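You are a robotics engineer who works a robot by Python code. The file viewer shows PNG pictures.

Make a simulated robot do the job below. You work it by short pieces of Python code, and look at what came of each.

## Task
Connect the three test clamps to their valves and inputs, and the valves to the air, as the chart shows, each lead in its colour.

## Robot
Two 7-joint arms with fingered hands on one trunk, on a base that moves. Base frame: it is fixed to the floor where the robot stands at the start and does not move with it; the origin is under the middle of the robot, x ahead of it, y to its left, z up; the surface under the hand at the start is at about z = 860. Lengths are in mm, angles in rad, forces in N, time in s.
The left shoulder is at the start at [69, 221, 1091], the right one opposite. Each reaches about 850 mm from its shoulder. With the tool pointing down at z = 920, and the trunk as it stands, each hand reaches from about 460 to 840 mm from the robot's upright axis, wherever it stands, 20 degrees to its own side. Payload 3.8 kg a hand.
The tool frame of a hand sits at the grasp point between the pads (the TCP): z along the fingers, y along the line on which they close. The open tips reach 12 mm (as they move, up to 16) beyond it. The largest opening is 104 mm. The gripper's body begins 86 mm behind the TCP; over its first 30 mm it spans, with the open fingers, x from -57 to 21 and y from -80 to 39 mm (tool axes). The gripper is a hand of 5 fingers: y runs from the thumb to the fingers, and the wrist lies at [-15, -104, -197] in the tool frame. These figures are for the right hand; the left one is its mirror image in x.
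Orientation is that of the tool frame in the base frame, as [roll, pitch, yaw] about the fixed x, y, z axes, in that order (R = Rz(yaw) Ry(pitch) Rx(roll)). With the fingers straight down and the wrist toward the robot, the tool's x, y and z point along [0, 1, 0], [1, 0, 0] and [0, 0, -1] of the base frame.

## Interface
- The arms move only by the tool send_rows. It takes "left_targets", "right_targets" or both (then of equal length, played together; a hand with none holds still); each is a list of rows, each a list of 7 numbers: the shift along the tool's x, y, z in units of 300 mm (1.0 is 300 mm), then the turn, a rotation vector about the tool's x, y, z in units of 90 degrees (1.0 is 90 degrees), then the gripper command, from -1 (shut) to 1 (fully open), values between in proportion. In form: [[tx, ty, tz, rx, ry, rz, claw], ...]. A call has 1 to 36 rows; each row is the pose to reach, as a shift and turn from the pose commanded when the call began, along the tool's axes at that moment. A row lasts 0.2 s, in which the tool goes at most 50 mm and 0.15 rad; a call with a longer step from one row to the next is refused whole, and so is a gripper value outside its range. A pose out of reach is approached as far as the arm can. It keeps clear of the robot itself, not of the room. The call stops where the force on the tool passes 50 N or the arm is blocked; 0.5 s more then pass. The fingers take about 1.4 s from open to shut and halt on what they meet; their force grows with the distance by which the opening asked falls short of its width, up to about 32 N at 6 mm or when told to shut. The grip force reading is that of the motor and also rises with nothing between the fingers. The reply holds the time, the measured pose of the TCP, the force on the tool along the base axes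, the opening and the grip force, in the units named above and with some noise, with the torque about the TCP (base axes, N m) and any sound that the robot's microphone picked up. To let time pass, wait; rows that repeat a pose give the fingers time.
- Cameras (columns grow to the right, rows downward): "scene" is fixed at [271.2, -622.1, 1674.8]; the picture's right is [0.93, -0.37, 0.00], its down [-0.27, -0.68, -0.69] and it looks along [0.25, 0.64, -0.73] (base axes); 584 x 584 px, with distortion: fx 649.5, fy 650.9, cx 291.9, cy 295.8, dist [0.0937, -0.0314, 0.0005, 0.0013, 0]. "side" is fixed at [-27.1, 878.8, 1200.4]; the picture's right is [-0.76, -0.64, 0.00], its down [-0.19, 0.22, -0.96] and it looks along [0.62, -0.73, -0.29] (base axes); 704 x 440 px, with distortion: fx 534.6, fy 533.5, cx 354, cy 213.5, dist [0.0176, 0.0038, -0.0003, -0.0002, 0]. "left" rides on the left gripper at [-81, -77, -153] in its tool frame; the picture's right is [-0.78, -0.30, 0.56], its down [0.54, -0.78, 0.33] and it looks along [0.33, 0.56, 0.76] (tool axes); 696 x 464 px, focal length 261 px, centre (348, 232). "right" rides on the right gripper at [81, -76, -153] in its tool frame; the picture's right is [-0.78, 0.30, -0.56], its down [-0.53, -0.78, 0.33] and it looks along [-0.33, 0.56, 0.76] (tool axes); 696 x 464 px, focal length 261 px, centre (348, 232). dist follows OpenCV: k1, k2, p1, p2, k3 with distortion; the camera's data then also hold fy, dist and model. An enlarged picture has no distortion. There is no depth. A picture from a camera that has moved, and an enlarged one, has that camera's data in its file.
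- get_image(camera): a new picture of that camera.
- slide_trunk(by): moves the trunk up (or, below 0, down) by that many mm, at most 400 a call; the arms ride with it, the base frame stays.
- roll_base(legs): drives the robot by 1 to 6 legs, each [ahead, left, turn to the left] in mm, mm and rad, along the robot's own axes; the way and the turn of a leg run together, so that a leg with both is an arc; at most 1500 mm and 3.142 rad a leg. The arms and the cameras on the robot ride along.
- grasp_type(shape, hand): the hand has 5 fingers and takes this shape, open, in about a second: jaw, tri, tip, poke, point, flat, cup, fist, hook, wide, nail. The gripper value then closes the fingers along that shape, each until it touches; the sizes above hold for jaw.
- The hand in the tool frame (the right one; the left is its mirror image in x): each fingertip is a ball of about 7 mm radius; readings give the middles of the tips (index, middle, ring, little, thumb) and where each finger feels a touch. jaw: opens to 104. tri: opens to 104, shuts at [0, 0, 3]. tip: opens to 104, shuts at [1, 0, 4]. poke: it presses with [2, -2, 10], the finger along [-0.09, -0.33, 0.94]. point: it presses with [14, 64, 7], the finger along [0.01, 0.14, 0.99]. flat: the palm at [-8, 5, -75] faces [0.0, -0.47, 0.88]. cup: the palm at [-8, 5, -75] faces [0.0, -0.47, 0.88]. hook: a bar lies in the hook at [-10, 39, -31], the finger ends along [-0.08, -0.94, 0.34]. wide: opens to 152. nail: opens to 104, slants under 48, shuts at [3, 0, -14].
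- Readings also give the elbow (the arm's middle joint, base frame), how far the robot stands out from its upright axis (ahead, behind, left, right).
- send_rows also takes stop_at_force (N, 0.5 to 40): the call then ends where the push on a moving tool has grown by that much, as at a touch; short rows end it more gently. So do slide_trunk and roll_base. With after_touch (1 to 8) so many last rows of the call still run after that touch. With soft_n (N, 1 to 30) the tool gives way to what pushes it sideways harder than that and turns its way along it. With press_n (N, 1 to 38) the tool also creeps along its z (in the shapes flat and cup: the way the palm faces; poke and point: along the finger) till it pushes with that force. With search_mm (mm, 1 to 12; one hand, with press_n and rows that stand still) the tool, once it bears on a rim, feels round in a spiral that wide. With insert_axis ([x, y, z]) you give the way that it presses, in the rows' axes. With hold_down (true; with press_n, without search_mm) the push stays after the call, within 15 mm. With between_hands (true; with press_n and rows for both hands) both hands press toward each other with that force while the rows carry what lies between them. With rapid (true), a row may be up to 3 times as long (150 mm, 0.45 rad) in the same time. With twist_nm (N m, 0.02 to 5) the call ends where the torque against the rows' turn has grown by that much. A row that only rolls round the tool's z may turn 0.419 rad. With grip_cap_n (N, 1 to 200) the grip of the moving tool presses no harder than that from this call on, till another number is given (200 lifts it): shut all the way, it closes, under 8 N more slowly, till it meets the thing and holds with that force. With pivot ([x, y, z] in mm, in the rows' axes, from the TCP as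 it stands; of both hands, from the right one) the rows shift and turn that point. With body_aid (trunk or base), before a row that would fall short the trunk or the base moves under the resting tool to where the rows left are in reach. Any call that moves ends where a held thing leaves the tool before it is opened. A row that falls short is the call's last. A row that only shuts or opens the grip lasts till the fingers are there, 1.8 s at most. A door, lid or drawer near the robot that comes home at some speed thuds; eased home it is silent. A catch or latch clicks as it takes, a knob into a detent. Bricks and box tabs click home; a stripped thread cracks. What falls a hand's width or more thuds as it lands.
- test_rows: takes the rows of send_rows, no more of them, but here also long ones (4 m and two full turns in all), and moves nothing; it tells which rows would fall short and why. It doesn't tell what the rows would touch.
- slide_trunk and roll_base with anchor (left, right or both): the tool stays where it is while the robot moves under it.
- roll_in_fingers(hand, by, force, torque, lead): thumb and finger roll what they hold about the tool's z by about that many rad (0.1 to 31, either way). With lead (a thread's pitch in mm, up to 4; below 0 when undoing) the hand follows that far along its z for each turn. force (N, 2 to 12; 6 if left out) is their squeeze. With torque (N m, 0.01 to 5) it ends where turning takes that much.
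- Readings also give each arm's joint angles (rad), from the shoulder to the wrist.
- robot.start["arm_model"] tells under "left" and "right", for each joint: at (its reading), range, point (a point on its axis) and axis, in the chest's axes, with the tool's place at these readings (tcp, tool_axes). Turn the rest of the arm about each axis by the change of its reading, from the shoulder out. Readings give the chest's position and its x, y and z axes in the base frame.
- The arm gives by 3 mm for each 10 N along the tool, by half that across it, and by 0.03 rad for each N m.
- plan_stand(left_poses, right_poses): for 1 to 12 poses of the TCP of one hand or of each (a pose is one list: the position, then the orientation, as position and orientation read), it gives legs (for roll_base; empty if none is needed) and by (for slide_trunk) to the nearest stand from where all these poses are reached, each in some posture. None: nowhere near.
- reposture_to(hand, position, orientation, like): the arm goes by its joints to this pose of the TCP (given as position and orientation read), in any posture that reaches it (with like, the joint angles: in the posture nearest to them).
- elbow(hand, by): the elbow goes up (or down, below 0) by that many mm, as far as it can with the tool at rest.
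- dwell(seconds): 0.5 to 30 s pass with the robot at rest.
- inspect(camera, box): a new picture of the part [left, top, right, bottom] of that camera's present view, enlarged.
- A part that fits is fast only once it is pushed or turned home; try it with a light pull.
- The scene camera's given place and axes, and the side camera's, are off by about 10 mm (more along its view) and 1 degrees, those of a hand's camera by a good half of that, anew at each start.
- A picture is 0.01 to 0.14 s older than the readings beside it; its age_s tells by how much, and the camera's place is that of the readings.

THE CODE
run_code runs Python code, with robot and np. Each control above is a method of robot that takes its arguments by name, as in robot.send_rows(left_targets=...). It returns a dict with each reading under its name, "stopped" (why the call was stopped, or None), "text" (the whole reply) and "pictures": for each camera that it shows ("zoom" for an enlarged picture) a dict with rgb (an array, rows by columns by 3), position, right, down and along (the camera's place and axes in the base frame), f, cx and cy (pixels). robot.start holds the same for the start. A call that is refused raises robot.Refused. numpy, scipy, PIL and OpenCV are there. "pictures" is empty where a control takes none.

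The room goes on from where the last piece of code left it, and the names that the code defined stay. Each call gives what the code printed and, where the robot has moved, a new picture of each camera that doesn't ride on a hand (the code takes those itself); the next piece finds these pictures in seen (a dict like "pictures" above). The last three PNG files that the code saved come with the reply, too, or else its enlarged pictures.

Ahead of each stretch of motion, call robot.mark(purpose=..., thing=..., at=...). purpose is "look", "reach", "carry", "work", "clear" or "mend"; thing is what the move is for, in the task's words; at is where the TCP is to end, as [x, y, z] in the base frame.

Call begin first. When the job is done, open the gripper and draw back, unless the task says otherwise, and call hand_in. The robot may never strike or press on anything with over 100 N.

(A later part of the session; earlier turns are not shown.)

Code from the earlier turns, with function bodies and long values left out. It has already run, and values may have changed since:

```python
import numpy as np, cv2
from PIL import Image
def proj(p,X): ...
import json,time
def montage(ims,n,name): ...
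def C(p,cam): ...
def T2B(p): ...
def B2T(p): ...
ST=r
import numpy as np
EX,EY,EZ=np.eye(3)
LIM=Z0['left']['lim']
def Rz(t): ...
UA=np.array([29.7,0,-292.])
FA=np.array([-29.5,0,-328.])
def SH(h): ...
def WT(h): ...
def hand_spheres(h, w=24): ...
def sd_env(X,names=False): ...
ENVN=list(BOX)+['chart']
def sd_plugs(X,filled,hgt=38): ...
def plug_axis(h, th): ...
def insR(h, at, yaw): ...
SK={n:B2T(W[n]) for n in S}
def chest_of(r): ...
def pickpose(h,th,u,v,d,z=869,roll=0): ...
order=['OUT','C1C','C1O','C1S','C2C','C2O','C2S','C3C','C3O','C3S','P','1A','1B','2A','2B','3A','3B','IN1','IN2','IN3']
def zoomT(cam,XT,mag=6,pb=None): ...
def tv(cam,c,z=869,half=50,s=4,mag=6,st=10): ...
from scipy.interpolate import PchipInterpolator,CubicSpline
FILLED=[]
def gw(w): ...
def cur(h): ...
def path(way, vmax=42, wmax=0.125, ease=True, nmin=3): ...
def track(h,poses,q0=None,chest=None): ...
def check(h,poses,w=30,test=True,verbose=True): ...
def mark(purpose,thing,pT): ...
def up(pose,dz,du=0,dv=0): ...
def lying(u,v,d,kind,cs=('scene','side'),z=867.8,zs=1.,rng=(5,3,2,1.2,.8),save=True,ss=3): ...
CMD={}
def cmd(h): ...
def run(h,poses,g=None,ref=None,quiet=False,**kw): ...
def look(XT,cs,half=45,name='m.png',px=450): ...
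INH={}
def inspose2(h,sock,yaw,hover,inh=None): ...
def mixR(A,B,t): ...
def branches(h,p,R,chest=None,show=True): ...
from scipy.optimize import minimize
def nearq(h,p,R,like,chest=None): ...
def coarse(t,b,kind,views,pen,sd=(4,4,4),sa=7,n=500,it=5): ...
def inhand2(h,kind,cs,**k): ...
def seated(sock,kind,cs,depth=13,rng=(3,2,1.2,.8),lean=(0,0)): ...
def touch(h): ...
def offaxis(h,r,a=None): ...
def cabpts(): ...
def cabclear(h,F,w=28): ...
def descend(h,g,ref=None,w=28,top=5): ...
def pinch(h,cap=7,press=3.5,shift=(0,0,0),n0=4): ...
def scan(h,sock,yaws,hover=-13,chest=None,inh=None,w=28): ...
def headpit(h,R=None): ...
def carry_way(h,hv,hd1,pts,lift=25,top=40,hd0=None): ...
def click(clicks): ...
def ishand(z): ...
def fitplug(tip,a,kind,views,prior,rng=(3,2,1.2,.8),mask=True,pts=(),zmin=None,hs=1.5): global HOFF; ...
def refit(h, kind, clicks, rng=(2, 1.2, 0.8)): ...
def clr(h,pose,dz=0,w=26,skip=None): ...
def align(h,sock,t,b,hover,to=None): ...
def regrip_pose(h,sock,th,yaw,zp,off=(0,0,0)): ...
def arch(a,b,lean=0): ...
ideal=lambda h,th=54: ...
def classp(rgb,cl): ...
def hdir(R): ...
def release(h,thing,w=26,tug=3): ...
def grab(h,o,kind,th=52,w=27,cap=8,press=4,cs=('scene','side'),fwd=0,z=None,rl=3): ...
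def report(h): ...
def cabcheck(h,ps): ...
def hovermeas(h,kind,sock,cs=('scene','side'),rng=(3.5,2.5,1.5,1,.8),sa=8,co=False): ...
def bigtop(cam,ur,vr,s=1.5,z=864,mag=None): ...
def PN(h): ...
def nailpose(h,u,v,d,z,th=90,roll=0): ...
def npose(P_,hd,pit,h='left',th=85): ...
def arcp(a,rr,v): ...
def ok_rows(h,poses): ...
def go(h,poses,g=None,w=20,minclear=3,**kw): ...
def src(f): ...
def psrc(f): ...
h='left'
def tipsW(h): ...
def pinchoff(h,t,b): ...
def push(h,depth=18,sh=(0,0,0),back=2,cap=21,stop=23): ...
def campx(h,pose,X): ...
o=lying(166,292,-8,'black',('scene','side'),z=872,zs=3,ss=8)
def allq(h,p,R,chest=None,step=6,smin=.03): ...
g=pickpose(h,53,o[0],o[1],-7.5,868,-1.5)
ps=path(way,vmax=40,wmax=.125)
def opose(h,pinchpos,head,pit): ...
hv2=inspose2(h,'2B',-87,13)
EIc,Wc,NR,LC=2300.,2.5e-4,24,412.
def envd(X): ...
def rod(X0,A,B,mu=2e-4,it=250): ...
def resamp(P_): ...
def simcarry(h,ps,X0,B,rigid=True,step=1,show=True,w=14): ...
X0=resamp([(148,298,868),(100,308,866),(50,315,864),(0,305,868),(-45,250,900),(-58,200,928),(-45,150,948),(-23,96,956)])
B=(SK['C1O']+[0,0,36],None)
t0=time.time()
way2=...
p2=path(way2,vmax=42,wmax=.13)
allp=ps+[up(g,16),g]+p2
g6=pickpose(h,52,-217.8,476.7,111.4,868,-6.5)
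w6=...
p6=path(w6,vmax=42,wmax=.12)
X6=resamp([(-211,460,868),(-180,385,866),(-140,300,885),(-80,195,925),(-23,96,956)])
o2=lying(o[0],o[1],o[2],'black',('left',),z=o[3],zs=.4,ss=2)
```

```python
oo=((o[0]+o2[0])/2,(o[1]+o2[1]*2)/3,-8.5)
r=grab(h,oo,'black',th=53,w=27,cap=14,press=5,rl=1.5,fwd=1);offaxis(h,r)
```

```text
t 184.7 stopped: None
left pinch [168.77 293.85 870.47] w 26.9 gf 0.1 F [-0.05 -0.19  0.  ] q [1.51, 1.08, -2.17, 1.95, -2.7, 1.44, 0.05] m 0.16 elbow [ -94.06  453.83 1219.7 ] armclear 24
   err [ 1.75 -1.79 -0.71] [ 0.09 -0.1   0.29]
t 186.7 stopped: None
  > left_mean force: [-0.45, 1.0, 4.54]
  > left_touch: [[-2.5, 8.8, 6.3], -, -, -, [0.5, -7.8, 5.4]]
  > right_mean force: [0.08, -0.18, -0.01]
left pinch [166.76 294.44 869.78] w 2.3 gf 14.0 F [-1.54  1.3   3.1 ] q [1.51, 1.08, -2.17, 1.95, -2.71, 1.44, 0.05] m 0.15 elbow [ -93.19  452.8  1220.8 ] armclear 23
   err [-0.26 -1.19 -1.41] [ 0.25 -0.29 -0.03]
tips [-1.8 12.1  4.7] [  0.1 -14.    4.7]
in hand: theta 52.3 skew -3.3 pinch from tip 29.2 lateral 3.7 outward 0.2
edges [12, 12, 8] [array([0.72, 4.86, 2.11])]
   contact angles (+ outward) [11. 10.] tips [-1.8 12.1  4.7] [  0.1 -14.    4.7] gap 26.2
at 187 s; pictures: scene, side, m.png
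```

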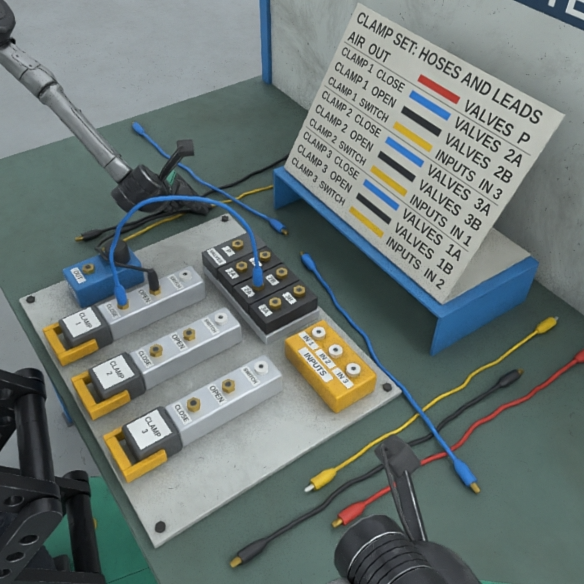

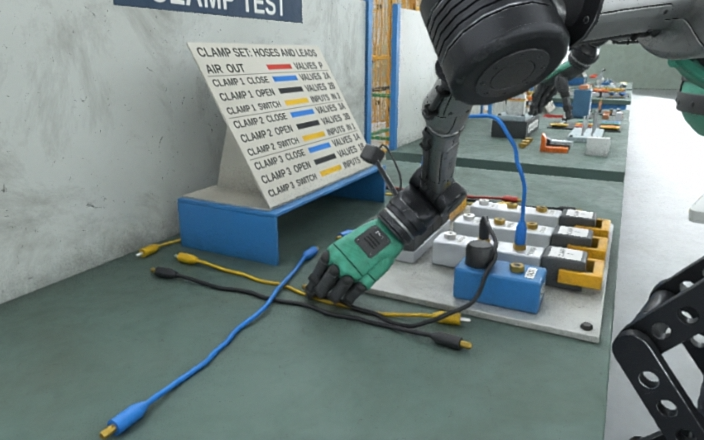

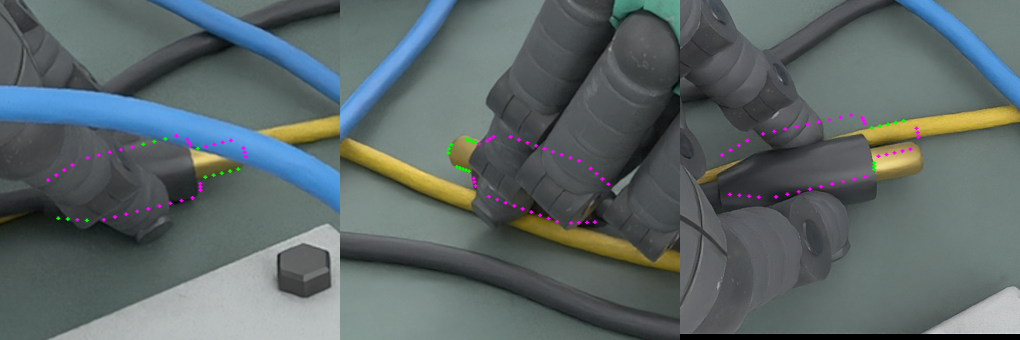

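```python
f=np.array(ST[h+'_fingertips']);a0=plug_axis(h,np.radians(53));nn_=np.array([a0[2],0,-a0[0]])*np.sign(-a0[0]);INH[h]=((f[0]+f[4])/2+a0*29+nn_*2,a0);print(nn_)
c=cur(h);hv2=inspose2(h,'2B',-87,13)
way2=[c,up(c,22),opose(h,(166,290,950),18,26),opose(h,(155,250,1012),58,56),opose(h,(155,130,1020),92,78),up(hv2,35),hv2]
p2=path(way2,vmax=45,wmax=.14);print(len(p2));check(h,p2,20)
mark('carry','black lead to VALVES 2B',hv2[0]);r=run(h,p2[:5],g=-1,ref=c);offaxis(h,r)
look(cur(h)[0],('scene','side','left'),55,px=400);
```

```text
[0.6 0.  0.8]
22
22 rows; min: hand 24@0, plugs 14@21, arm 34@0, other 446@21, body 209@0, joint% 6@11 table  jump 0.19 qend [1.54, 0.52, -1.99, 0.88, -0.26, 1.5, 0.01]
   test: every row is in reach
t 188.3 stopped: None
  > left_touch: [[0.1, 6.8, 6.1], -, -, -, [1.2, -8.6, 5.3]]
left pinch [167.07 292.76 938.25] w 2.1 gf 6.2 F [-0.23  2.42 -1.1 ] q [1.64, 0.97, -1.95, 1.74, -2.04, 1.74, -0.2] m 0.26 elbow [ -66.48  426.41 1245.3 ] armclear 161
   err [ 1.21  0.14 -1.66] [-0.31  0.45  0.17]
   contact angles (+ outward) [12. 12.] tips [-0.7 12.6  5.1] [  1.8 -13.    3.7] gap 25.8
at 190 s; pictures: scene, side, m.png
```

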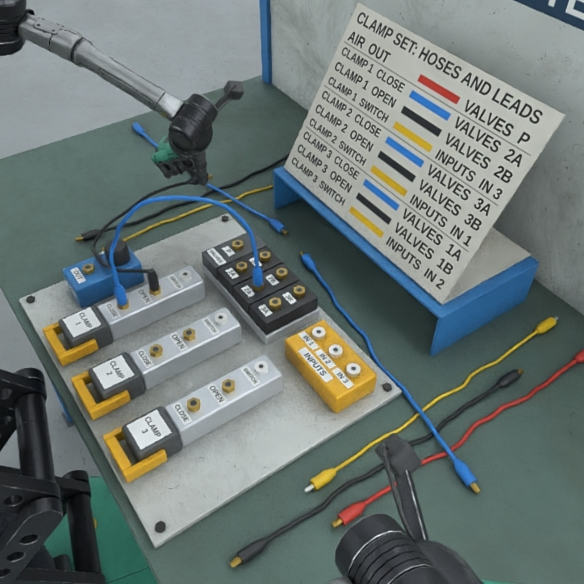

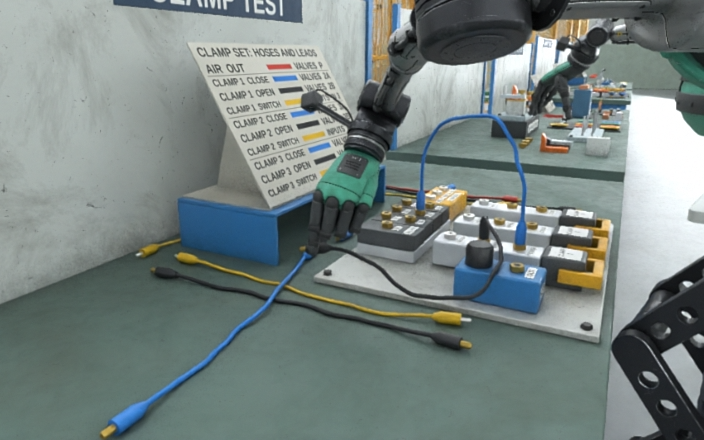

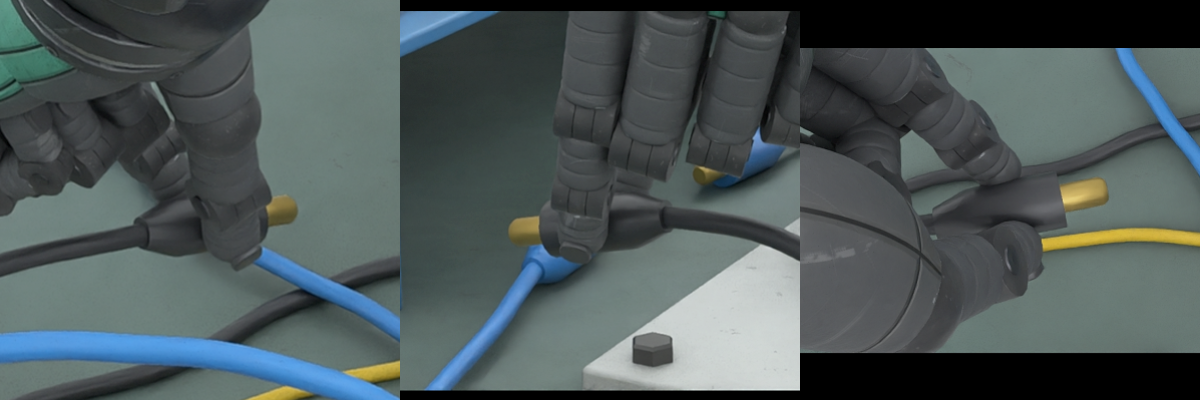

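```python
print(r['text'][:700])
c=cmd(h);r=run(h,[c],g=-1,grip_cap_n=18);offaxis(h,r,plug_axis(h,np.radians(70)))
look(cur(h)[0],('scene','side','left'),55,px=400);
```

```text
time: 188.3
left_position: [467.8, 372.0, 941.9]
left_orientation: [-3.114, 0.282, -2.677]
left_ft_force: [-0.8, 2.3, -1.1]
left_ft_torque: [-0.01, -0.02, -0.02]
left_width: 2.1
left_grip_force: 6.2
left_shape: tip
left_fingertips: [[-0.7, 12.6, 5.1], [8.4, -3.2, -57.9], [24.7, -3.1, -65.2], [38.6, -4.9, -70.3], [1.8, -13.0, 3.7]]
left_touch: [[0.1, 6.8, 6.1], -, -, -, [1.2, -8.6, 5.3]]
left_joint angles: [1.635, 0.972, -1.946, 1.745, -2.044, 1.745, -0.195]
left_elbow: [210.2, 446.8, 1245.3]
right_position: [494.7, -521.3, 1050.1]
right_orientation: [-3.141, -0.005, 1.224]
right_ft_force: [0.0, 0.2, -0.3]
right_ft_torque: [-0.01, -0.03, 0.02]
right_width: 103.8
right_grip_force: 0.0
right_sh
t 192.4 stopped: None
  > left_mean force: [0.37, 0.21, -0.14]
  > left_touch: [[-1.2, 5.3, 5.7], -, -, -, [0.6, -8.2, 5.0]]
  > right_mean force: [0.12, 0.0, -0.56]
left pinch [166.35 292.31 939.35] w 3.7 gf 7.6 F [-0.41 -0.   -0.3 ] q [1.64, 0.98, -1.95, 1.75, -2.05, 1.74, -0.19] m 0.26 elbow [ -65.07  429.25 1246.3 ] armclear 162
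   err [ 0.48 -0.3  -0.56] [-0.34  0.33  0.04]
   contact angles (+ outward) [14. 15.] tips [-2.5 10.9  4.7] [  2.4 -12.7   2.9] gap 24.2
at 194 s; pictures: scene, side, m.png
```

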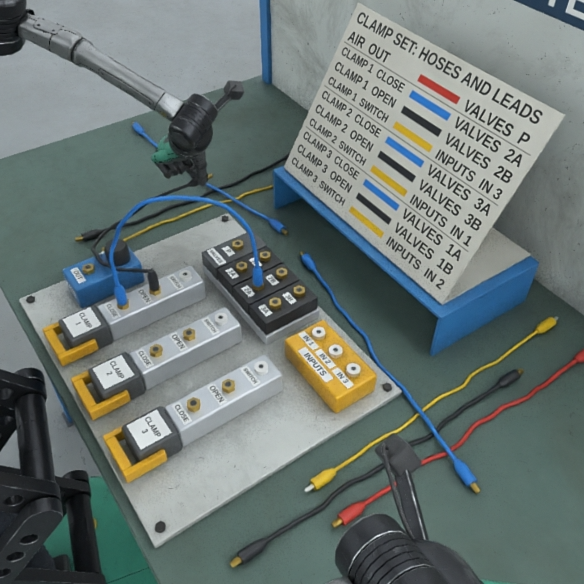

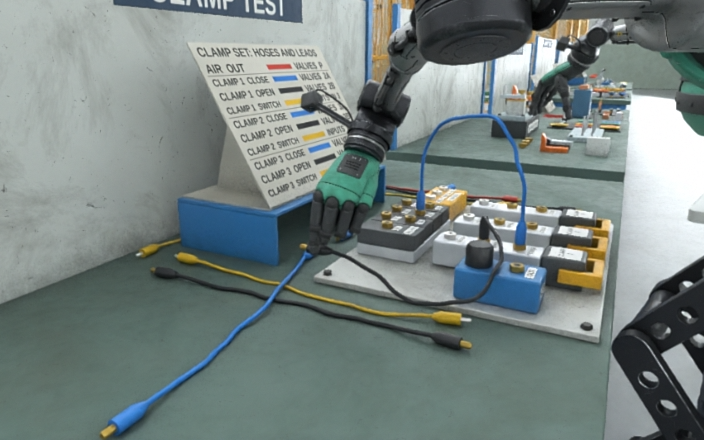

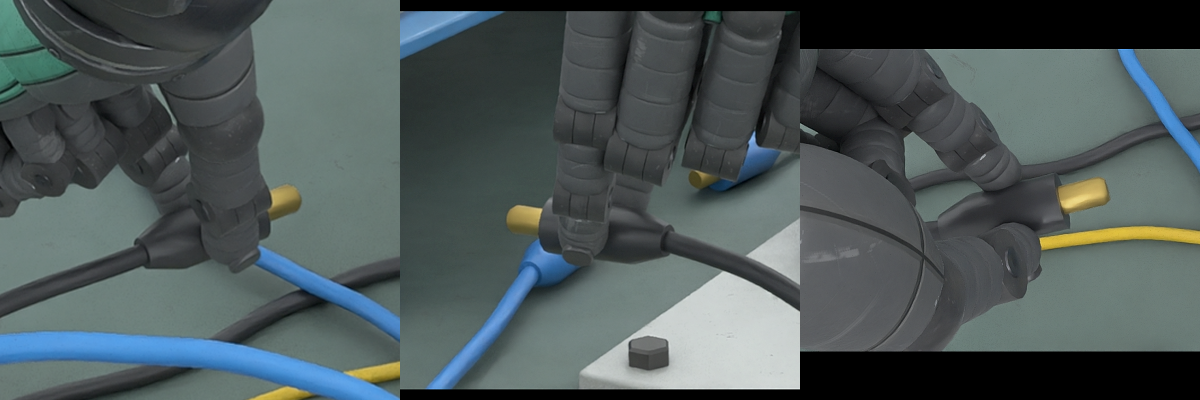

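```python
CAL=dict(seen=dict(seen),pose=cur(h))
c=cur(h);g=pickpose(h,52,135,388,38,868,-1.5)
way=[c,(np.array([148,350,925.]),mixR(c[1],g[1],.55)),up(g,18),up(g,4)];ps=path(way,vmax=34,wmax=.125)
mark('mend','black lead, free plug',g[0]);r=go(h,ps,g=-1,ref=c,grip_cap_n=8)
c=cmd(h);r=run(h,[c]*3,g=-1,press_n=3,insert_axis=(c[1].T@-EZ).tolist());offaxis(h,r,plug_axis(h,np.radians(52)))
look(cur(h)[0],('scene','side','left'),55,px=400);
```

```text
8 rows; min: hand 13@7, plugs 132@7, arm 67@7, other 475@7, body 270@7, joint% 27@0 table  jump 0.12 qend [1.61, 0.96, -2.25, 1.7, -2.12, 1.66, 0.49]
t 195.2 stopped: stopped in row 4 (left hand): the held thing left the tool; the commanded pose is now the measured one
left pinch [160.87 322.47 931.19] w 0.0 gf 6.1 F [-0.26 -0.66  0.  ] q [1.61, 1.02, -1.98, 1.78, -2.11, 1.75, -0.03] m 0.25 elbow [ -73.54  438.84 1244.  ] armclear 145
   err [ 26.39 -64.61  59.71] [ -6.49  14.3  -18.91]
t 196.5 stopped: None
  > left_mean force: [0.13, -0.05, 0.05]
  > right_mean force: [0.04, -0.27, -0.24]
left pinch [160.74 323.22 929.78] w 0.0 gf 8.0 F [ 0.05 -0.22  0.  ] q [1.61, 1.02, -1.98, 1.77, -2.11, 1.75, -0.03] m 0.26 elbow [ -74.49  436.19 1244.5 ] armclear 143
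   err [-0.13  0.75 -1.4 ] [0.06 0.14 0.1 ]
   no touch
at 198 s; pictures: scene, side, m.png
```

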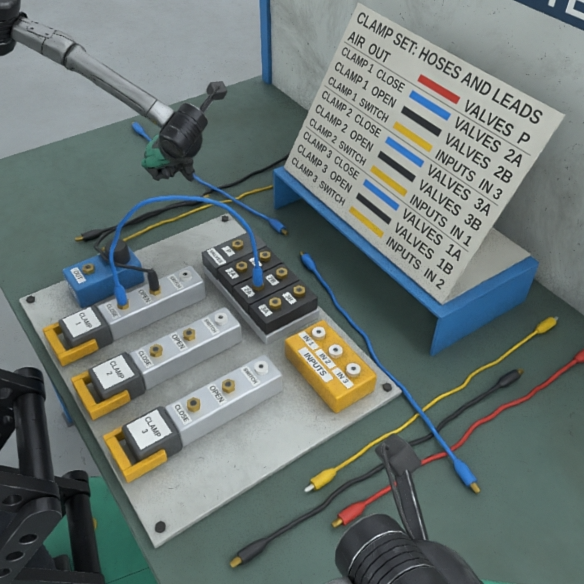

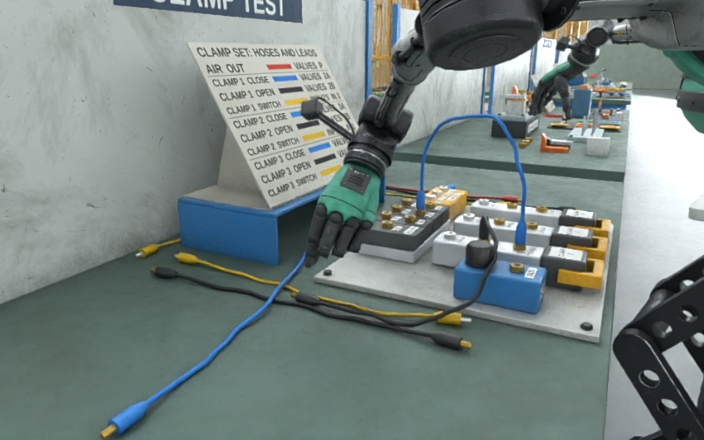

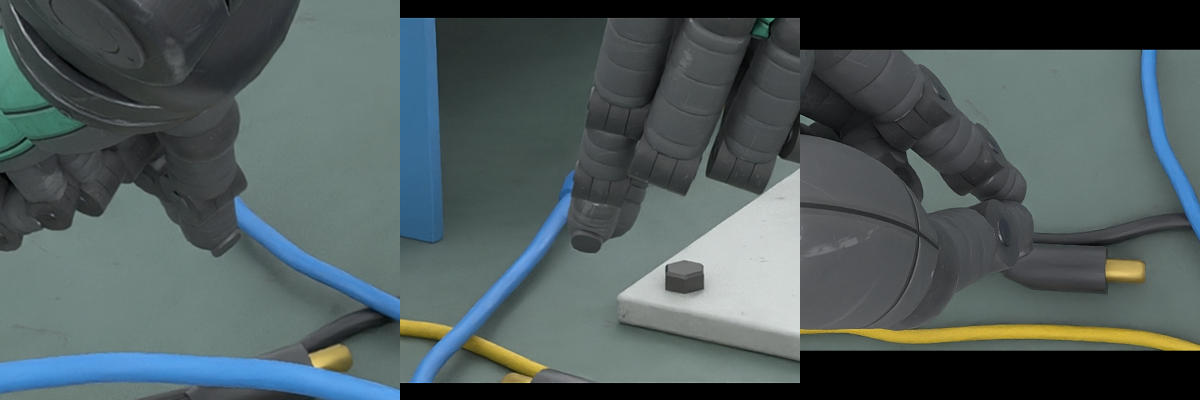

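```python
p,R=CAL['pose'];pp_=p+R@[0,-1,7];print(pp_,R[:,1],R[:,2])
d_=np.cross(R[:,1],EZ);d_/=np.linalg.norm(d_);d_*=np.sign(d_[0]);a_=d_*np.cos(.14)+EZ*np.sin(.14);print(a_)
ims={c_:cv2.resize(CAL['seen'][c_]['rgb'],None,fx=4,fy=4,interpolation=cv2.INTER_CUBIC) for c_ in('scene','side')}
for Lg,col in((110,(255,0,0)),(140,(255,0,255)),(170,(0,255,255)),(209,(0,255,0))):
    EIc=Wc*Lg**3;X=resamp([pp_-a_*19,(100,295,915),(40,295,890),(-20,270,895),(-58,205,928),(-45,150,948),(-23,96,956)])
    for k in range(6):X,M=rod(X,(pp_-a_*19,-a_),B,mu=1e-5)
    print(Lg,EIc,'M',M,'kappa 1/%.0f'%(EIc/np.linalg.norm(M)))
    for c_ in ims:
        for u in proj(C(CAL['seen'][c_],c_),T2B(X)):cv2.circle(ims[c_],(int(u[0]*4+1.5),int(u[1]*4+1.5)),3,col,-1)
Image.fromarray(np.hstack([ims['scene'][640:1240,200:900],ims['side'][760:1360,1150:2150]])).save('a.png');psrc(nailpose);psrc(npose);print(PN);print(hand_spheres('left',15).round())
```

```text
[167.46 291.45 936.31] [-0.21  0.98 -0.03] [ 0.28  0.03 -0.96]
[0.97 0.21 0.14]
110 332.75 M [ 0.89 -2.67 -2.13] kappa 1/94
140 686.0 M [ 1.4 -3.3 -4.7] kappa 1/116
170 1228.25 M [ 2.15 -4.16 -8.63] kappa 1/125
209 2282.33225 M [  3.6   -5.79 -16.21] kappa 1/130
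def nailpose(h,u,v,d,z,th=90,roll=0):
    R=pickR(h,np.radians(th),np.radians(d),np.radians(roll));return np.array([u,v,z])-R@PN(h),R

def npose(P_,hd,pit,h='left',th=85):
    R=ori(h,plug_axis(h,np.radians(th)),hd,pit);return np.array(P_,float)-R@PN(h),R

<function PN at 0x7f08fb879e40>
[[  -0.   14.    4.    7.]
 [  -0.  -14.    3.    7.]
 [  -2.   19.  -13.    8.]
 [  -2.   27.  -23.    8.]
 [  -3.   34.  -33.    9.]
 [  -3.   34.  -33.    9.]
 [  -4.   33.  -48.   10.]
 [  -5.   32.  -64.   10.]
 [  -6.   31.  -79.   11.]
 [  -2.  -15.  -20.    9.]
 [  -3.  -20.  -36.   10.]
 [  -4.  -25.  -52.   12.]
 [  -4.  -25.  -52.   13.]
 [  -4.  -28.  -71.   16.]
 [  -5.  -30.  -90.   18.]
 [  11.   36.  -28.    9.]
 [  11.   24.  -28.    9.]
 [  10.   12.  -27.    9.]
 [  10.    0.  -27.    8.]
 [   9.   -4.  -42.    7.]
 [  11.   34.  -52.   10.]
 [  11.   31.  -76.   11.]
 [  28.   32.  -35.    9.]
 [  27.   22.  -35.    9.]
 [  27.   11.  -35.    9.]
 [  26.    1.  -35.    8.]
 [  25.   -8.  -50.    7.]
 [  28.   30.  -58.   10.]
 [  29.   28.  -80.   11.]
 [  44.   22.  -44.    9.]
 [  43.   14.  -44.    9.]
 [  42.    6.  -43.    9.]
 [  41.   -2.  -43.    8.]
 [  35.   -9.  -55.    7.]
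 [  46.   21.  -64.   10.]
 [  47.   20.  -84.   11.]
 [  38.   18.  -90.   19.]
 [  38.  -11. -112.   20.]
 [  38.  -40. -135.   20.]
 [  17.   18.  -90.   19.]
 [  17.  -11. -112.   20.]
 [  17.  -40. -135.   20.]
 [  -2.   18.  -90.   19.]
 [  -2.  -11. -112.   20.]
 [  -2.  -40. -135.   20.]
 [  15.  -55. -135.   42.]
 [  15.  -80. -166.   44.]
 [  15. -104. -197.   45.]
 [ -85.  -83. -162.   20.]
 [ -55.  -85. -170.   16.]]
at 198 s; pictures: a.png
```

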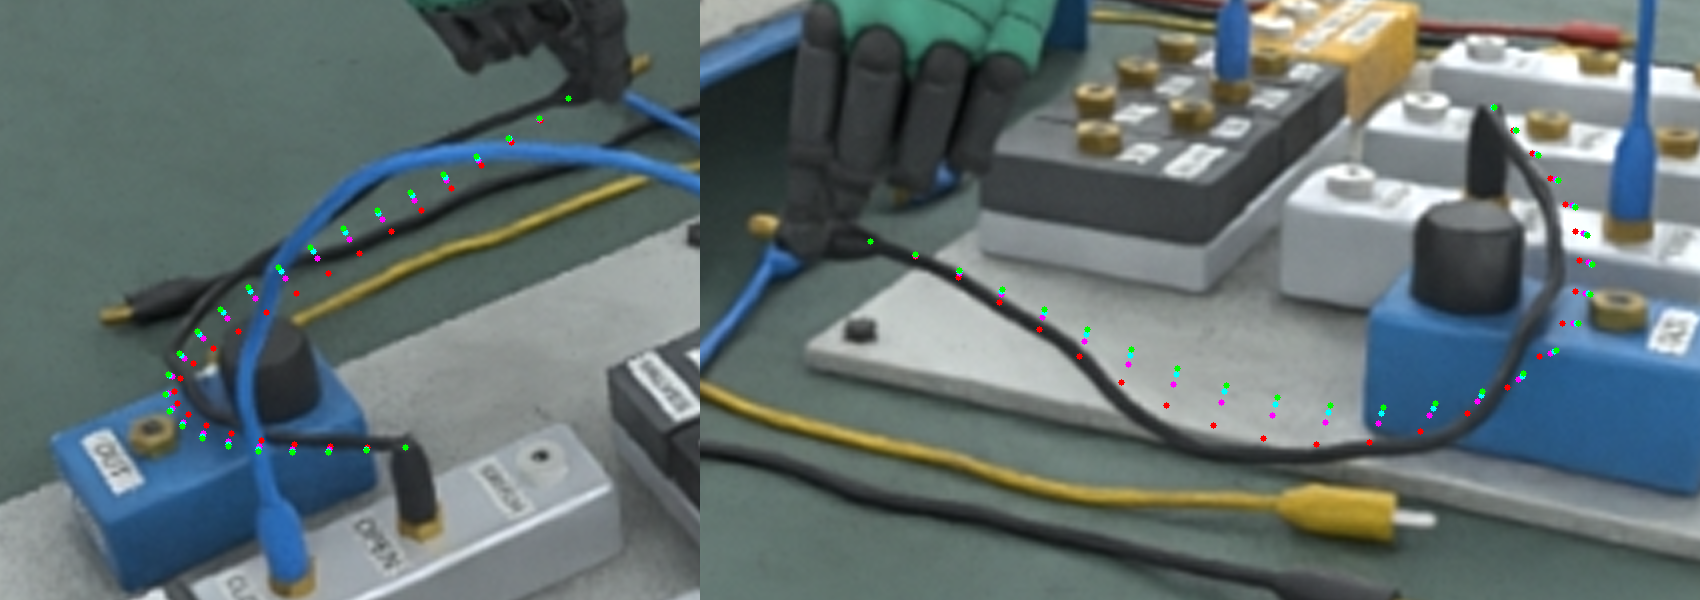

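```python
EIc=Wc*170**3;print(PN('left'),PN('right'))
def nail_spheres(h,w=15):
    S_=hand_spheres(h,w).copy();s=1 if h=='left' else -1;d=(w-15)/2
    S_[0]=[-3*s,12+d,-14,7];S_[1]=[-3*s,-12-d,-14,7];S_[2]=[-3*s,26+d,-22,8];S_[3]=[-3*s,34+d,-33,8];S_[4]=[-3*s,39+d*.7,-42,9];S_[5]=S_[4];S_[6]=[-4*s,36+d*.5,-55,10]
    S_[9]=[-3*s,-24-d,-26,9];S_[10]=[-3*s,-31-d,-40,10];return S_
def nailins(h,sock,yaw,al,opt='A',depth=5,grip=34):
    th=np.radians(90-al)*(1 if opt=='A' else -1);a=plug_axis(h,th);R=insR(h,a,np.radians(yaw));return SK[sock]+[0,0,grip-depth]-R@PN(h),R
def nscan(h,sock,yaws,al,opt='A',filled=None,chest=None,show=True):
    filled=FILLED if filled is None else filled;out=[]
    for y in yaws:
        p,R=nailins(h,sock,y,al,opt);Hs=nail_spheres(h,20);X=Hs[:,:3]@R.T+p;D=(sd_env(X,True)-Hs[:,3:]);j=np.unravel_index(D.argmin(),D.shape)
        ds=(sd_plugs(X,[k for k in order if k!=sock],0)-Hs[:,3]-2);dp=sd_plugs(X,[k for k in filled if k!=sock],36)-Hs[:,3];b=branches(h,p,R,chest,False)
        out.append((y,min(D.min(),ds.min(),dp.min()),max([v[0] for v in b.values()]+[-1])))
        if show:print(y,'env %.0f %s #%d | nuts %.0f | plugs %.0f #%d | cam'%(D.min(),ENVN[j[1]],j[0],ds.min(),dp.min(),dp.argmin()),X[-2].round(),' '.join('[%+d %.2f %s]'%(s,v[0],v[1].round(1).tolist()) for s,v in b.items()))
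    return out
for al in(8,14):
    print('alpha',al);nscan('left','2B',[-50,-60,-70,-80,-90,-100],al)
```

```text
[ -2.2  -0.5 -14.4] [  2.2  -0.5 -14.4]
alpha 8
-50 env 3 panel #48 | nuts 18 | plugs -10 #4 | cam [124. 180. 893.] [+1 0.46 [1.4, 0.8, -2.1, 1.5, 0.5, 0.8, -0.8]] [-1 0.34 [1.5, 0.8, -2.1, 1.5, -2.5, -0.8, 2.3]]
-60 env 3 panel #48 | nuts 17 | plugs -11 #4 | cam [155. 184. 893.] [+1 0.49 [1.4, 0.8, -2.0, 1.3, 0.3, 1.0, -0.6]] [-1 0.29 [1.5, 0.7, -2.3, 1.3, -2.6, -1.0, 2.4]]
-70 env 3 panel #48 | nuts 19 | plugs -8 #3 | cam [186. 183. 893.] [+1 0.44 [1.2, 0.7, -1.7, 1.1, -0.0, 1.2, -0.4]] [-1 0.21 [1.5, 0.6, -2.3, 1.1, -2.7, -1.3, 2.5]]
-80 env 8 panel #48 | nuts 21 | plugs -2 #3 | cam [216. 176. 893.] [+1 0.14 [1.5, 0.4, -2.4, 0.8, 0.5, 1.6, -0.6]] [-1 0.14 [1.5, 0.4, -2.4, 0.8, -2.6, -1.6, 2.5]]
-90 env -1 stand #47 | nuts 22 | plugs 3 #2 | cam [245. 164. 893.] 
-100 env -24 chart #47 | nuts 24 | plugs 7 #2 | cam [271. 148. 893.] 
alpha 14
-50 env 20 panel #48 | nuts 21 | plugs -8 #4 | cam [121. 185. 910.] [+1 0.55 [1.4, 0.9, -2.0, 1.5, 0.3, 0.7, -0.5]] [-1 0.31 [1.6, 0.8, -2.3, 1.5, -2.5, -0.7, 2.4]]
-60 env 20 panel #48 | nuts 21 | plugs -9 #4 | cam [152. 189. 910.] [+1 0.58 [1.4, 0.8, -1.9, 1.3, 0.2, 0.9, -0.4]] [-1 0.22 [1.6, 0.7, -2.3, 1.3, -2.6, -1.0, 2.5]]
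-70 env 20 panel #48 | nuts 23 | plugs -8 #3 | cam [184. 188. 910.] [+1 0.49 [1.4, 0.7, -2.1, 1.1, 0.2, 1.2, -0.4]] [-1 0.17 [1.6, 0.6, -2.4, 1.1, -2.6, -1.2, 2.6]]
-80 env 23 panel #48 | nuts 23 | plugs -2 #3 | cam [215. 182. 910.] [+1 0.19 [1.5, 0.5, -2.3, 0.8, 0.4, 1.5, -0.5]] [-1 0.15 [1.5, 0.4, -2.4, 0.8, -2.7, -1.5, 2.6]]
-90 env 11 chart #47 | nuts 24 | plugs 3 #2 | cam [245. 170. 910.] [+1 -0.05 [1.3, 0.0, 2.6, 0.3, 1.7, 2.0, -0.5]] [-1 -0.05 [1.3, 0.0, 2.6, 0.3, -1.5, -2.0, 2.6]]
-100 env -13 chart #47 | nuts 26 | plugs 7 #2 | cam [272. 153. 910.]
at 198 s; pictures: none, as the robot has not moved
```

```python
o=lying(168,315,-3,'black',('scene','side','left'),zs=2,ss=5);print(o)
z=zoomT('left',(160,315,866),3)['rgb'];a=tv('side',(150,315),866,70,5);montage([cv2.resize((255*(z/255.)**.75).astype(np.uint8),(1044,696)),np.pad(cv2.resize(a,(696,696)),((0,0),(0,348),(0,0)))],2,'a.png')
```

```text
plug pinch u,v,dir,z,slope [166.   320.21  -3.93 868.29  -1.19] edges [22, 28, 29] sd [0.18 0.15 0.11 0.2  0.19]
(np.float64(166.00056851645132), np.float64(320.2058774857704), np.float64(-3.9256860251531482), np.float64(868.2892583055207), np.float64(-1.1889674660430127))
at 198 s; pictures: m.png
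```

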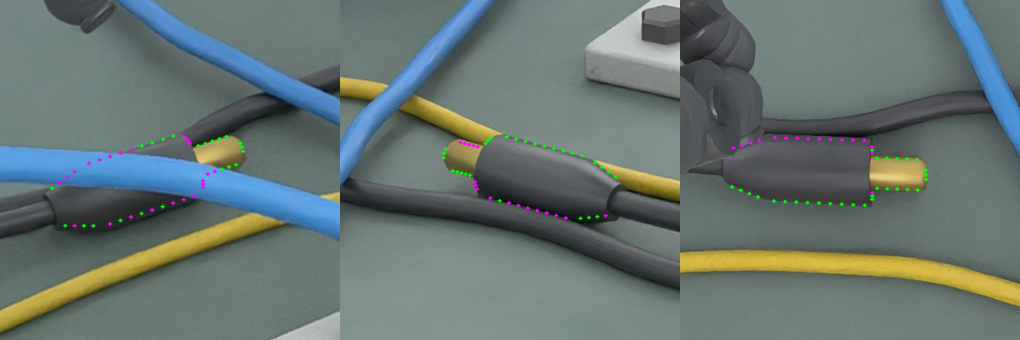

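```python
def simcarry(h,ps,X0,B,rigid=True,th=52,dt=.2,show=2,tail=6):
    X=X0;out=[];Hs=hand_spheres(h,14);s=1 if h=='left' else -1;rec=[]
    for i,(p,R) in enumerate(list(ps)+[ps[-1]]*tail):
        a=plug_axis(h,np.radians(th));pc=p+R@[0,-1.5,3.8];X,M=rod(X,(pc-R@a*19,-(R@a) if rigid else None),B,it=150);n=np.cross(R[:,1],R@a);pv=-s*M@R[:,1];th+=.83*pv*dt
        S_=Hs[:,:3]@R.T+p;hc=(np.linalg.norm(X[2:,None]-S_[None],axis=2)-Hs[:,3]).min()-3;out.append(X);rec.append((pv,M@n,th,hc))
        if show and i%show==0:print(i,pc.round(),'pivot %.1f skew %.1f th %.0f'%(pv,M@n,th),'hand-cable %.0f'%hc,'mid',X[NR//2].round(),'end',X[-1].round(),'env %.0f'%envd(X[1:-2]).min())
    rec=np.array(rec);print(' => max pivot %.1f max skew %.1f theta end %.0f hand-cable %.0f'%(np.abs(rec[:,0]).max(),np.abs(rec[:,1]).max(),rec[-1,2],rec[:,3].min()));return out
INH[h]=ideal(h,52);g=pickpose(h,52,o[0],o[1],o[2],868,-1.5);hv2=inspose2(h,'2B',-87,13,ideal(h,56))
X0=resamp([(147,321,868),(100,322,866),(50,322,864),(0,305,868),(-45,250,900),(-58,200,928),(-45,150,948),(-23,96,956)])
for mids in([((158,345,930),20,12),((125,400,1020),55,40),((140,300,1040),68,62),((155,140,1025),92,80)],
            [((140,380,900),25,0),((85,440,990),62,28),((120,330,1035),68,62),((155,140,1025),92,80)]):
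    way2=[g,up(g,15)]+[opose(h,*m) for m in mids]+[up(hv2,35),hv2];p2=path(way2,vmax=46,wmax=.145);print(len(p2));out=simcarry(h,[g]+p2,X0,B)
```

```text
22
0 [166. 319. 868.] pivot 2.3 skew 1.3 th 52 hand-cable 3 mid [-43. 278. 891.] end [-23.  96. 956.] env 2
2 [165. 321. 899.] pivot 4.1 skew 3.5 th 53 hand-cable 5 mid [-47. 277. 900.] end [-23.  96. 956.] env 2
4 [160. 340. 923.] pivot 6.2 skew 6.5 th 55 hand-cable 7 mid [-50. 276. 911.] end [-23.  96. 956.] env 2
6 [150. 361. 955.] pivot 8.3 skew 8.4 th 58 hand-cable 10 mid [-49. 277. 927.] end [-23.  96. 956.] env 3
8 [134. 387. 992.] pivot 7.1 skew 9.3 th 61 hand-cable 12 mid [-52. 280. 976.] end [-23.  96. 956.] env 13
10 [ 125.  400. 1019.] pivot 2.1 skew 6.8 th 62 hand-cable 12 mid [ -32.  257. 1062.] end [-23.  96. 956.] env 33
12 [ 133.  350. 1036.] pivot 0.9 skew -0.3 th 62 hand-cable 12 mid [  40.  178. 1120.] end [-23.  96. 956.] env 37
14 [ 143.  270. 1039.] pivot 4.3 skew -1.7 th 63 hand-cable 14 mid [  71.   99. 1120.] end [-23.  96. 956.] env 36
16 [ 152.  183. 1030.] pivot 7.3 skew 1.1 th 65 hand-cable 17 mid [  69.   29. 1105.] end [-23.  96. 956.] env 34
18 [ 158.   94. 1021.] pivot 6.7 skew 6.6 th 68 hand-cable 19 mid [  37.   -9. 1102.] end [-23.  96. 956.] env 34
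20 [ 162.    8. 1007.] pivot 0.6 skew 9.3 th 69 hand-cable 17 mid [  23.   -3. 1116.] end [-23.  96. 956.] env 36
22 [162.   7. 969.] pivot 1.1 skew 6.2 th 69 hand-cable 18 mid [  36.   -5. 1106.] end [-23.  96. 956.] env 36
24 [162.   7. 969.] pivot 1.2 skew 6.1 th 69 hand-cable 18 mid [  36.   -6. 1106.] end [-23.  96. 956.] env 36
26 [162.   7. 969.] pivot 1.2 skew 6.2 th 70 hand-cable 19 mid [  36.   -7. 1105.] end [-23.  96. 956.] env 36
28 [162.   7. 969.] pivot 1.3 skew 6.3 th 70 hand-cable 19 mid [  35.   -9. 1104.] end [-23.  96. 956.] env 36
 => max pivot 9.2 max skew 9.3 theta end 70 hand-cable 3
24
0 [166. 319. 868.] pivot 2.3 skew 1.3 th 52 hand-cable 3 mid [-43. 278. 891.] end [-23.  96. 956.] env 2
2 [164. 325. 889.] pivot 3.0 skew 3.2 th 53 hand-cable 4 mid [-47. 277. 896.] end [-23.  96. 956.] env 2
4 [147. 366. 896.] pivot 3.0 skew 4.1 th 54 hand-cable 5 mid [-53. 277. 898.] end [-23.  96. 956.] env 2
6 [127. 397. 913.] pivot 4.7 skew 5.8 th 56 hand-cable 7 mid [-60. 278. 906.] end [-23.  96. 956.] env 2
8 [102. 424. 948.] pivot 7.6 skew 6.8 th 58 hand-cable 10 mid [-63. 280. 922.] end [-23.  96. 956.] env 3
10 [ 86. 439. 984.] pivot 10.1 skew 8.0 th 61 hand-cable 14 mid [-56. 282. 942.] end [-23.  96. 956.] env 8
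12 [  93.  418. 1011.] pivot 1.0 skew 6.7 th 62 hand-cable 12 mid [ -42.  256. 1063.] end [-23.  96. 956.] env 34
14 [ 114.  354. 1033.] pivot 1.1 skew -0.4 th 62 hand-cable 12 mid [  35.  177. 1121.] end [-23.  96. 956.] env 37
16 [ 133.  274. 1034.] pivot 4.1 skew -1.7 th 64 hand-cable 14 mid [  69.  103. 1121.] end [-23.  96. 956.] env 36
18 [ 150.  185. 1028.] pivot 7.2 skew 1.0 th 66 hand-cable 17 mid [  70.   30. 1105.] end [-23.  96. 956.] env 34
20 [ 158.   96. 1022.] pivot 6.8 skew 6.5 th 68 hand-cable 19 mid [  38.  -10. 1101.] end [-23.  96. 956.] env 34
22 [ 162.    8. 1007.] pivot 0.8 skew 9.4 th 69 hand-cable 18 mid [  22.   -5. 1115.] end [-23.  96. 956.] env 36
24 [162.   7. 969.] pivot 1.2 skew 6.2 th 69 hand-cable 18 mid [  36.   -7. 1105.] end [-23.  96. 956.] env 36
26 [162.   7. 969.] pivot 1.3 skew 6.2 th 70 hand-cable 19 mid [  36.   -8. 1104.] end [-23.  96. 956.] env 36
28 [162.   7. 969.] pivot 1.3 skew 6.3 th 70 hand-cable 19 mid [  35.   -9. 1104.] end [-23.  96. 956.] env 36
30 [162.   7. 969.] pivot 1.4 skew 6.4 th 71 hand-cable 20 mid [  35.  -11. 1103.] end [-23.  96. 956.] env 36
 => max pivot 10.1 max skew 9.4 theta end 71 hand-cable 3
at 198 s; pictures: none, as the robot has not moved
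```

```python
print({k:v for k,v in robot.start.items() if 'chest' in k or 'trunk' in k});print({k:v for k,v in ST.items() if 'chest' in k or 'trunk' in k or 'robot' in k or 'stands' in k})
print(robot.start['text'][-600:]);print(SH,UA,FA,WT)
c0_=chest_of(robot.start);c1_=chest_of(ST);print(c0_,c1_)
def chestz(f,turn=0,du=0,dv=0):
    p=c1_[0]+(c0_[0]-c1_[0])*f;R=mixR(c1_[1],c0_[1],f);o_=B2T(np.array([0,0,0.]));Z=Rz(np.radians(turn));q=o_+Z@(p-o_);return q+[du,dv,0],Z@R
for f_,tn in((0,0),(.35,0),(.7,0),(1,0),(0,-10),(.35,-8)):
    ch=chestz(f_,tn);print('f',f_,'turn',tn,ch[0].round(),end=' | ')
    for th_,yw in((54,-87),(64,-87),(72,-87),(80,-87)):
        b=branches(h,*inspose2(h,'2B',yw,5,ideal(h,th_)),ch,False);print(th_,'%.2f'%b[1][0] if 1 in b else '-',end='  ')
    print()
```

```text
{'trunk travel left (down, up)': [-175.0, 281.0], 'chest position': [29.9, 0.3, 1098.7], 'chest axes': [[0.9785, 0.0, -0.2062], [0.0, 1.0, 0.0], [0.2062, 0.0, 0.9785]]}
{'trunk travel left (down, up)': [-326.0, 130.0], 'robot x, y, heading': [0.1, 1.4, 0.003], 'stands out': [566.0, 316.0, 529.0, 590.0], 'chest position': [-16.9, -1.7, 1258.5], 'chest axes': [[0.999, 0.0, -0.0446], [0.0, 1.0, 0.0001], [0.0446, -0.0001, 0.999]]}
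1.571]
right_ft_force: [0.5, -0.6, -1.3]
right_ft_torque: [0.0, 0.03, -0.02]
right_width: 103.5
right_grip_force: 0.1
right_shape: jaw
right_fingertips: [[6.1, 58.2, 3.0], [-10.9, 58.9, 4.4], [-27.7, 58.8, 0.3], [-43.1, 57.3, -19.2], [-0.2, -59.0, 2.1]]
right_joint angles: [1.894, 0.86, -1.164, 1.627, -1.906, 1.58, -2.447]
right_elbow: [278.9, -424.1, 1127.5]
trunk travel left (down, up): [-175.0, 281.0]
robot x, y, heading: [0.1, 1.4, 0.003]
stands out: [678.0, 316.0, 440.0, 501.0]
chest position: [29.9, 0.3, 1098.7]
chest axes: [[0.9785, 0.0, -0.2062], [0.0, 1.0, 0.0], [0.2062, 0.0, 0.9785]]
<function SH at 0x7f08fbae2480> [  29.7    0.  -292. ] [ -29.5    0.  -328. ] <function WT at 0x7f08fbae27a0>
(array([-347.58,   35.44, 1098.7 ]), array([[ 0.95,  0.24,  0.2 ],
       [-0.23,  0.97, -0.05],
       [-0.21,  0.  ,  0.98]])) (array([-393.51,   44.6 , 1258.5 ]), array([[ 0.97,  0.24,  0.04],
       [-0.24,  0.97, -0.01],
       [-0.04,  0.  ,  1.  ]]))
f 0 turn 0 [-394.   45. 1258.] | 54 0.40  64 0.29  72 0.18  80 -0.00  
f 0.35 turn 0 [-377.   41. 1203.] | 54 0.37  64 0.28  72 0.16  80 -0.00  
f 0.7 turn 0 [-361.   38. 1147.] | 54 0.36  64 0.26  72 0.15  80 -0.01  
f 1 turn 0 [-348.   35. 1099.] | 54 0.34  64 0.24  72 0.14  80 -0.03  
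f 0 turn -10 [-393.   47. 1258.] | 54 0.39  64 0.30  72 0.18  80 0.02  
f 0.35 turn -8 [-378.   42. 1203.] | 54 0.37  64 0.27  72 0.17  80 -0.00
at 198 s; pictures: none, as the robot has not moved
```

```python
def trial(g,X0,mids,the=60,q0=None,show=0,yaw=-87,sock='2B',lift=12):
    hv=inspose2(h,sock,yaw,13,ideal(h,the));way=[g,up(g,lift)]+[opose(h,*m) for m in mids]+[up(hv,30),hv];p2=path(way,vmax=47,wmax=.146)
    q0=q0 if q0 is not None else nearq(h,*g,np.array(ST[h+'_joint angles']));Q=track(h,p2,q0);Q=np.array(Q[0] if isinstance(Q,tuple) else Q)
    print(len(p2),'rows, joint margin %.2f'%np.minimum(Q-LIM[:,0],LIM[:,1]-Q).min(),end=' ');out=simcarry(h,[g]+p2,X0,B,show=show);return p2,out
p2,out=trial(g,X0,[((158,345,925),22,14),((128,385,1005),58,46),((135,280,1025),78,76),((150,130,1015),96,90)],64,show=3)
g5=pickpose(h,52,15,502,80,868,-1.5);X5=resamp([(12,483,868),(0,420,866),(-25,320,880),(-58,200,928),(-45,150,948),(-23,96,956)])
p2,out=trial(g5,X5,[((20,480,930),80,28),((55,395,990),80,58),((110,270,1015),85,80),((150,130,1015),96,90)],60,show=3)
g5=pickpose(h,52,120,480,70,868,-1.5);X5=resamp([(113,462,868),(90,400,866),(50,290,885),(13,195,925),(-23,96,956)])
p2,out=trial(g5,X5,[((116,462,930),70,28),((120,385,990),72,58),((135,260,1015),84,80),((152,130,1015),96,90)],60,show=3)
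```

```text
23 rows, joint margin 0.03 0 [166. 319. 868.] pivot 2.3 skew 1.3 th 52 hand-cable 3 mid [-43. 278. 891.] end [-23.  96. 956.] env 2
3 [163. 329. 908.] pivot 5.2 skew 5.4 th 54 hand-cable 6 mid [-49. 276. 905.] end [-23.  96. 956.] env 2
6 [152. 355. 943.] pivot 7.9 skew 9.1 th 58 hand-cable 10 mid [-50. 275. 924.] end [-23.  96. 956.] env 3
9 [133. 380. 989.] pivot 3.7 skew 10.2 th 61 hand-cable 12 mid [ -51.  272. 1010.] end [-23.  96. 956.] env 30
12 [ 129.  370. 1014.] pivot 0.7 skew 0.4 th 61 hand-cable 11 mid [  36.  202. 1108.] end [-23.  96. 956.] env 36
15 [ 135.  282. 1025.] pivot 5.2 skew -0.4 th 63 hand-cable 14 mid [  68.  123. 1123.] end [-23.  96. 956.] env 36
18 [ 148.  148. 1017.] pivot 5.9 skew 4.3 th 66 hand-cable 17 mid [  46.   35. 1119.] end [-23.  96. 956.] env 35
21 [ 162.   13. 1004.] pivot -1.2 skew 7.3 th 67 hand-cable 15 mid [  31.   36. 1130.] end [-23.  96. 956.] env 36
24 [162.   7. 969.] pivot -0.7 skew 3.9 th 67 hand-cable 15 mid [  50.   40. 1121.] end [-23.  96. 956.] env 37
27 [162.   7. 969.] pivot -0.8 skew 3.8 th 66 hand-cable 15 mid [  51.   42. 1121.] end [-23.  96. 956.] env 37
 => max pivot 8.9 max skew 10.7 theta end 66 hand-cable 3
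19 rows, joint margin 0.10 0 [ 16. 502. 868.] pivot -2.3 skew 3.4 th 52 hand-cable 1 mid [-43. 288. 896.] end [-24.  97. 955.] env -0
3 [ 18. 494. 911.] pivot 6.2 skew 6.0 th 54 hand-cable 6 mid [-63. 287. 913.] end [-23.  96. 956.] env 2
6 [ 28. 457. 955.] pivot 2.5 skew 8.5 th 57 hand-cable 8 mid [ -74.  276. 1010.] end [-23.  96. 956.] env 31
9 [ 68. 367. 999.] pivot 2.1 skew -0.8 th 57 hand-cable 8 mid [  35.  195. 1112.] end [-23.  96. 956.] env 36
12 [ 120.  240. 1015.] pivot 5.4 skew 1.3 th 59 hand-cable 11 mid [  52.  102. 1129.] end [-23.  96. 956.] env 36
15 [ 153.  106. 1015.] pivot 2.9 skew 6.5 th 62 hand-cable 12 mid [  27.   50. 1132.] end [-23.  96. 956.] env 36
18 [162.   7. 979.] pivot -1.5 skew 4.4 th 61 hand-cable 10 mid [  48.   49. 1125.] end [-23.  96. 956.] env 37
21 [162.   7. 969.] pivot -1.2 skew 3.4 th 61 hand-cable 9 mid [  54.   51. 1122.] end [-23.  96. 956.] env 37
24 [162.   7. 969.] pivot -1.3 skew 3.2 th 60 hand-cable 9 mid [  55.   53. 1122.] end [-23.  96. 956.] env 37
 => max pivot 9.3 max skew 8.5 theta end 60 hand-cable 1
19 rows, joint margin 0.06 0 [121. 479. 868.] pivot 2.5 skew 0.2 th 52 hand-cable 3 mid [ 43. 269. 869.] end [-23.  96. 956.] env 3
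3 [118. 473. 911.] pivot 10.2 skew 0.1 th 56 hand-cable 9 mid [ 43. 267. 879.] end [-23.  96. 956.] env 8
6 [117. 443. 953.] pivot 5.2 skew -9.0 th 61 hand-cable 13 mid [115. 230. 977.] end [-23.  96. 956.] env 28
9 [122. 366. 997.] pivot 2.1 skew -2.4 th 62 hand-cable 12 mid [  75.  187. 1098.] end [-23.  96. 956.] env 36
12 [ 138.  238. 1015.] pivot 5.8 skew 0.4 th 64 hand-cable 15 mid [  71.   90. 1120.] end [-23.  96. 956.] env 36
15 [ 154.  104. 1014.] pivot 4.5 skew 6.4 th 67 hand-cable 17 mid [  33.   24. 1121.] end [-23.  96. 956.] env 35
18 [162.   7. 979.] pivot -0.2 skew 5.8 th 67 hand-cable 16 mid [  39.   20. 1119.] end [-23.  96. 956.] env 36
21 [162.   7. 969.] pivot 0.1 skew 4.9 th 67 hand-cable 16 mid [  44.   19. 1116.] end [-23.  96. 956.] env 36
24 [162.   7. 969.] pivot 0.1 skew 4.9 th 67 hand-cable 16 mid [  44.   19. 1116.] end [-23.  96. 956.] env 36
 => max pivot 13.8 max skew 9.0 theta end 67 hand-cable 3
at 198 s; pictures: none, as the robot has not moved
```

```python
for dv,tn in((0,0),(80,0),(150,0),(220,0),(150,-12),(220,-12),(150,12)):
    ch=chestz(0,tn,0,dv);print('dv',dv,'turn',tn,end=' | ')
    for sock,yw,al in(('2B',-85,12),('1B',-75,12),('1A',-55,12),('P',-60,12)):
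        b=branches(h,*nailins(h,sock,yw,al),ch,False);print(sock,'%.2f'%b[1][0] if 1 in b else '-',end='  ')
    b=branches(h,*nailpose(h,166,320,-4,868),ch,False);print('pick',{s:round(float(v[0]),2) for s,v in b.items()},end=' ')
    b=branches(h,*inspose2(h,'2B',-87,-10,ideal(h,54)),ch,False);print('push %.2f'%b[1][0])
nscan(h,'2B',[-82,-85,-88],12,chest=chestz(0,0,0,150));
```

```text
dv 0 turn 0 | 2B 0.03  1B 0.39  1A 0.67  P 0.74  pick {1: 0.47, -1: 0.47} push 0.33
dv 80 turn 0 | 2B 0.01  1B 0.39  1A 0.67  P 0.74  pick {1: 0.45, -1: 0.4} push 0.32
dv 150 turn 0 | 2B -  1B 0.38  1A 0.68  P 0.74  pick {1: 0.42, -1: 0.34} Traceback (most recent call last):
  File "code147", line 6, in <module>
    b=branches(h,*inspose2(h,'2B',-87,-10,ideal(h,54)),ch,False);print('push %.2f'%b[1][0])
                                                                                   ~^^^
KeyError: 1
at 198 s; pictures: none, as the robot has not moved
```

```python
def mg(h,pose,ch,s=1):
    b=branches(h,*pose,ch,False);return '%.2f'%b[s][0] if s in b else '  - '
for f_,dv,tn in((.5,0,0),(.5,100,0),(1,100,0),(1,200,0),(.5,100,-15),(.5,200,-15),(1,200,-15),(.5,200,-30),(0,200,-30),(0,300,-30)):
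    ch=chestz(f_,tn,0,dv);print('f',f_,'dv',dv,'turn',tn,end=' | ')
    for sock,yw,al in(('2B',-85,12),('1B',-75,12),('1A',-55,12),('P',-60,12)):print(sock,mg(h,nailins(h,sock,yw,al),ch),end='  ')
    print('pick',mg(h,nailpose(h,166,320,-4,868),ch),'push',mg(h,inspose2(h,'2B',-87,-10,ideal(h,54)),ch),'yW',mg(h,nailpose(h,505,280,90,868),ch),mg(h,nailpose(h,505,280,-90,868),ch))
```

```text
f 0.5 dv 0 turn 0 | 2B 0.02  1B 0.36  1A 0.63  P 0.72  pick 0.36 push 0.30 yW   -    - 
f 0.5 dv 100 turn 0 | 2B 0.04  1B 0.36  1A 0.65  P 0.72  pick 0.35 push 0.29 yW   -    - 
f 1 dv 100 turn 0 | 2B -0.00  1B 0.34  1A 0.47  P 0.61  pick 0.26 push 0.28 yW   -    - 
f 1 dv 200 turn 0 | 2B -0.02  1B 0.34  1A 0.61  P 0.69  pick 0.31 push 0.26 yW   -    - 
f 0.5 dv 100 turn -15 | 2B 0.02  1B 0.36  1A 0.46  P 0.60  pick 0.25 push 0.28 yW   -    - 
f 0.5 dv 200 turn -15 | 2B 0.05  1B 0.37  1A 0.57  P 0.66  pick 0.29 push 0.28 yW   -    - 
f 1 dv 200 turn -15 | 2B 0.01  1B 0.33  1A 0.38  P 0.46  pick 0.21 push 0.25 yW   -  0.11
f 0.5 dv 200 turn -30 | 2B 0.05  1B 0.36  1A 0.38  P 0.47  pick 0.21 push 0.27 yW   -  0.12
f 0 dv 200 turn -30 | 2B 0.06  1B 0.39  1A 0.64  P 0.72  pick 0.36 push 0.31 yW   -    - 
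f 0 dv 300 turn -30 | 2B 0.04  1B 0.39  1A 0.69  P 0.80  pick 0.38 push 0.30 yW   -    -
at 198 s; pictures: none, as the robot has not moved
```

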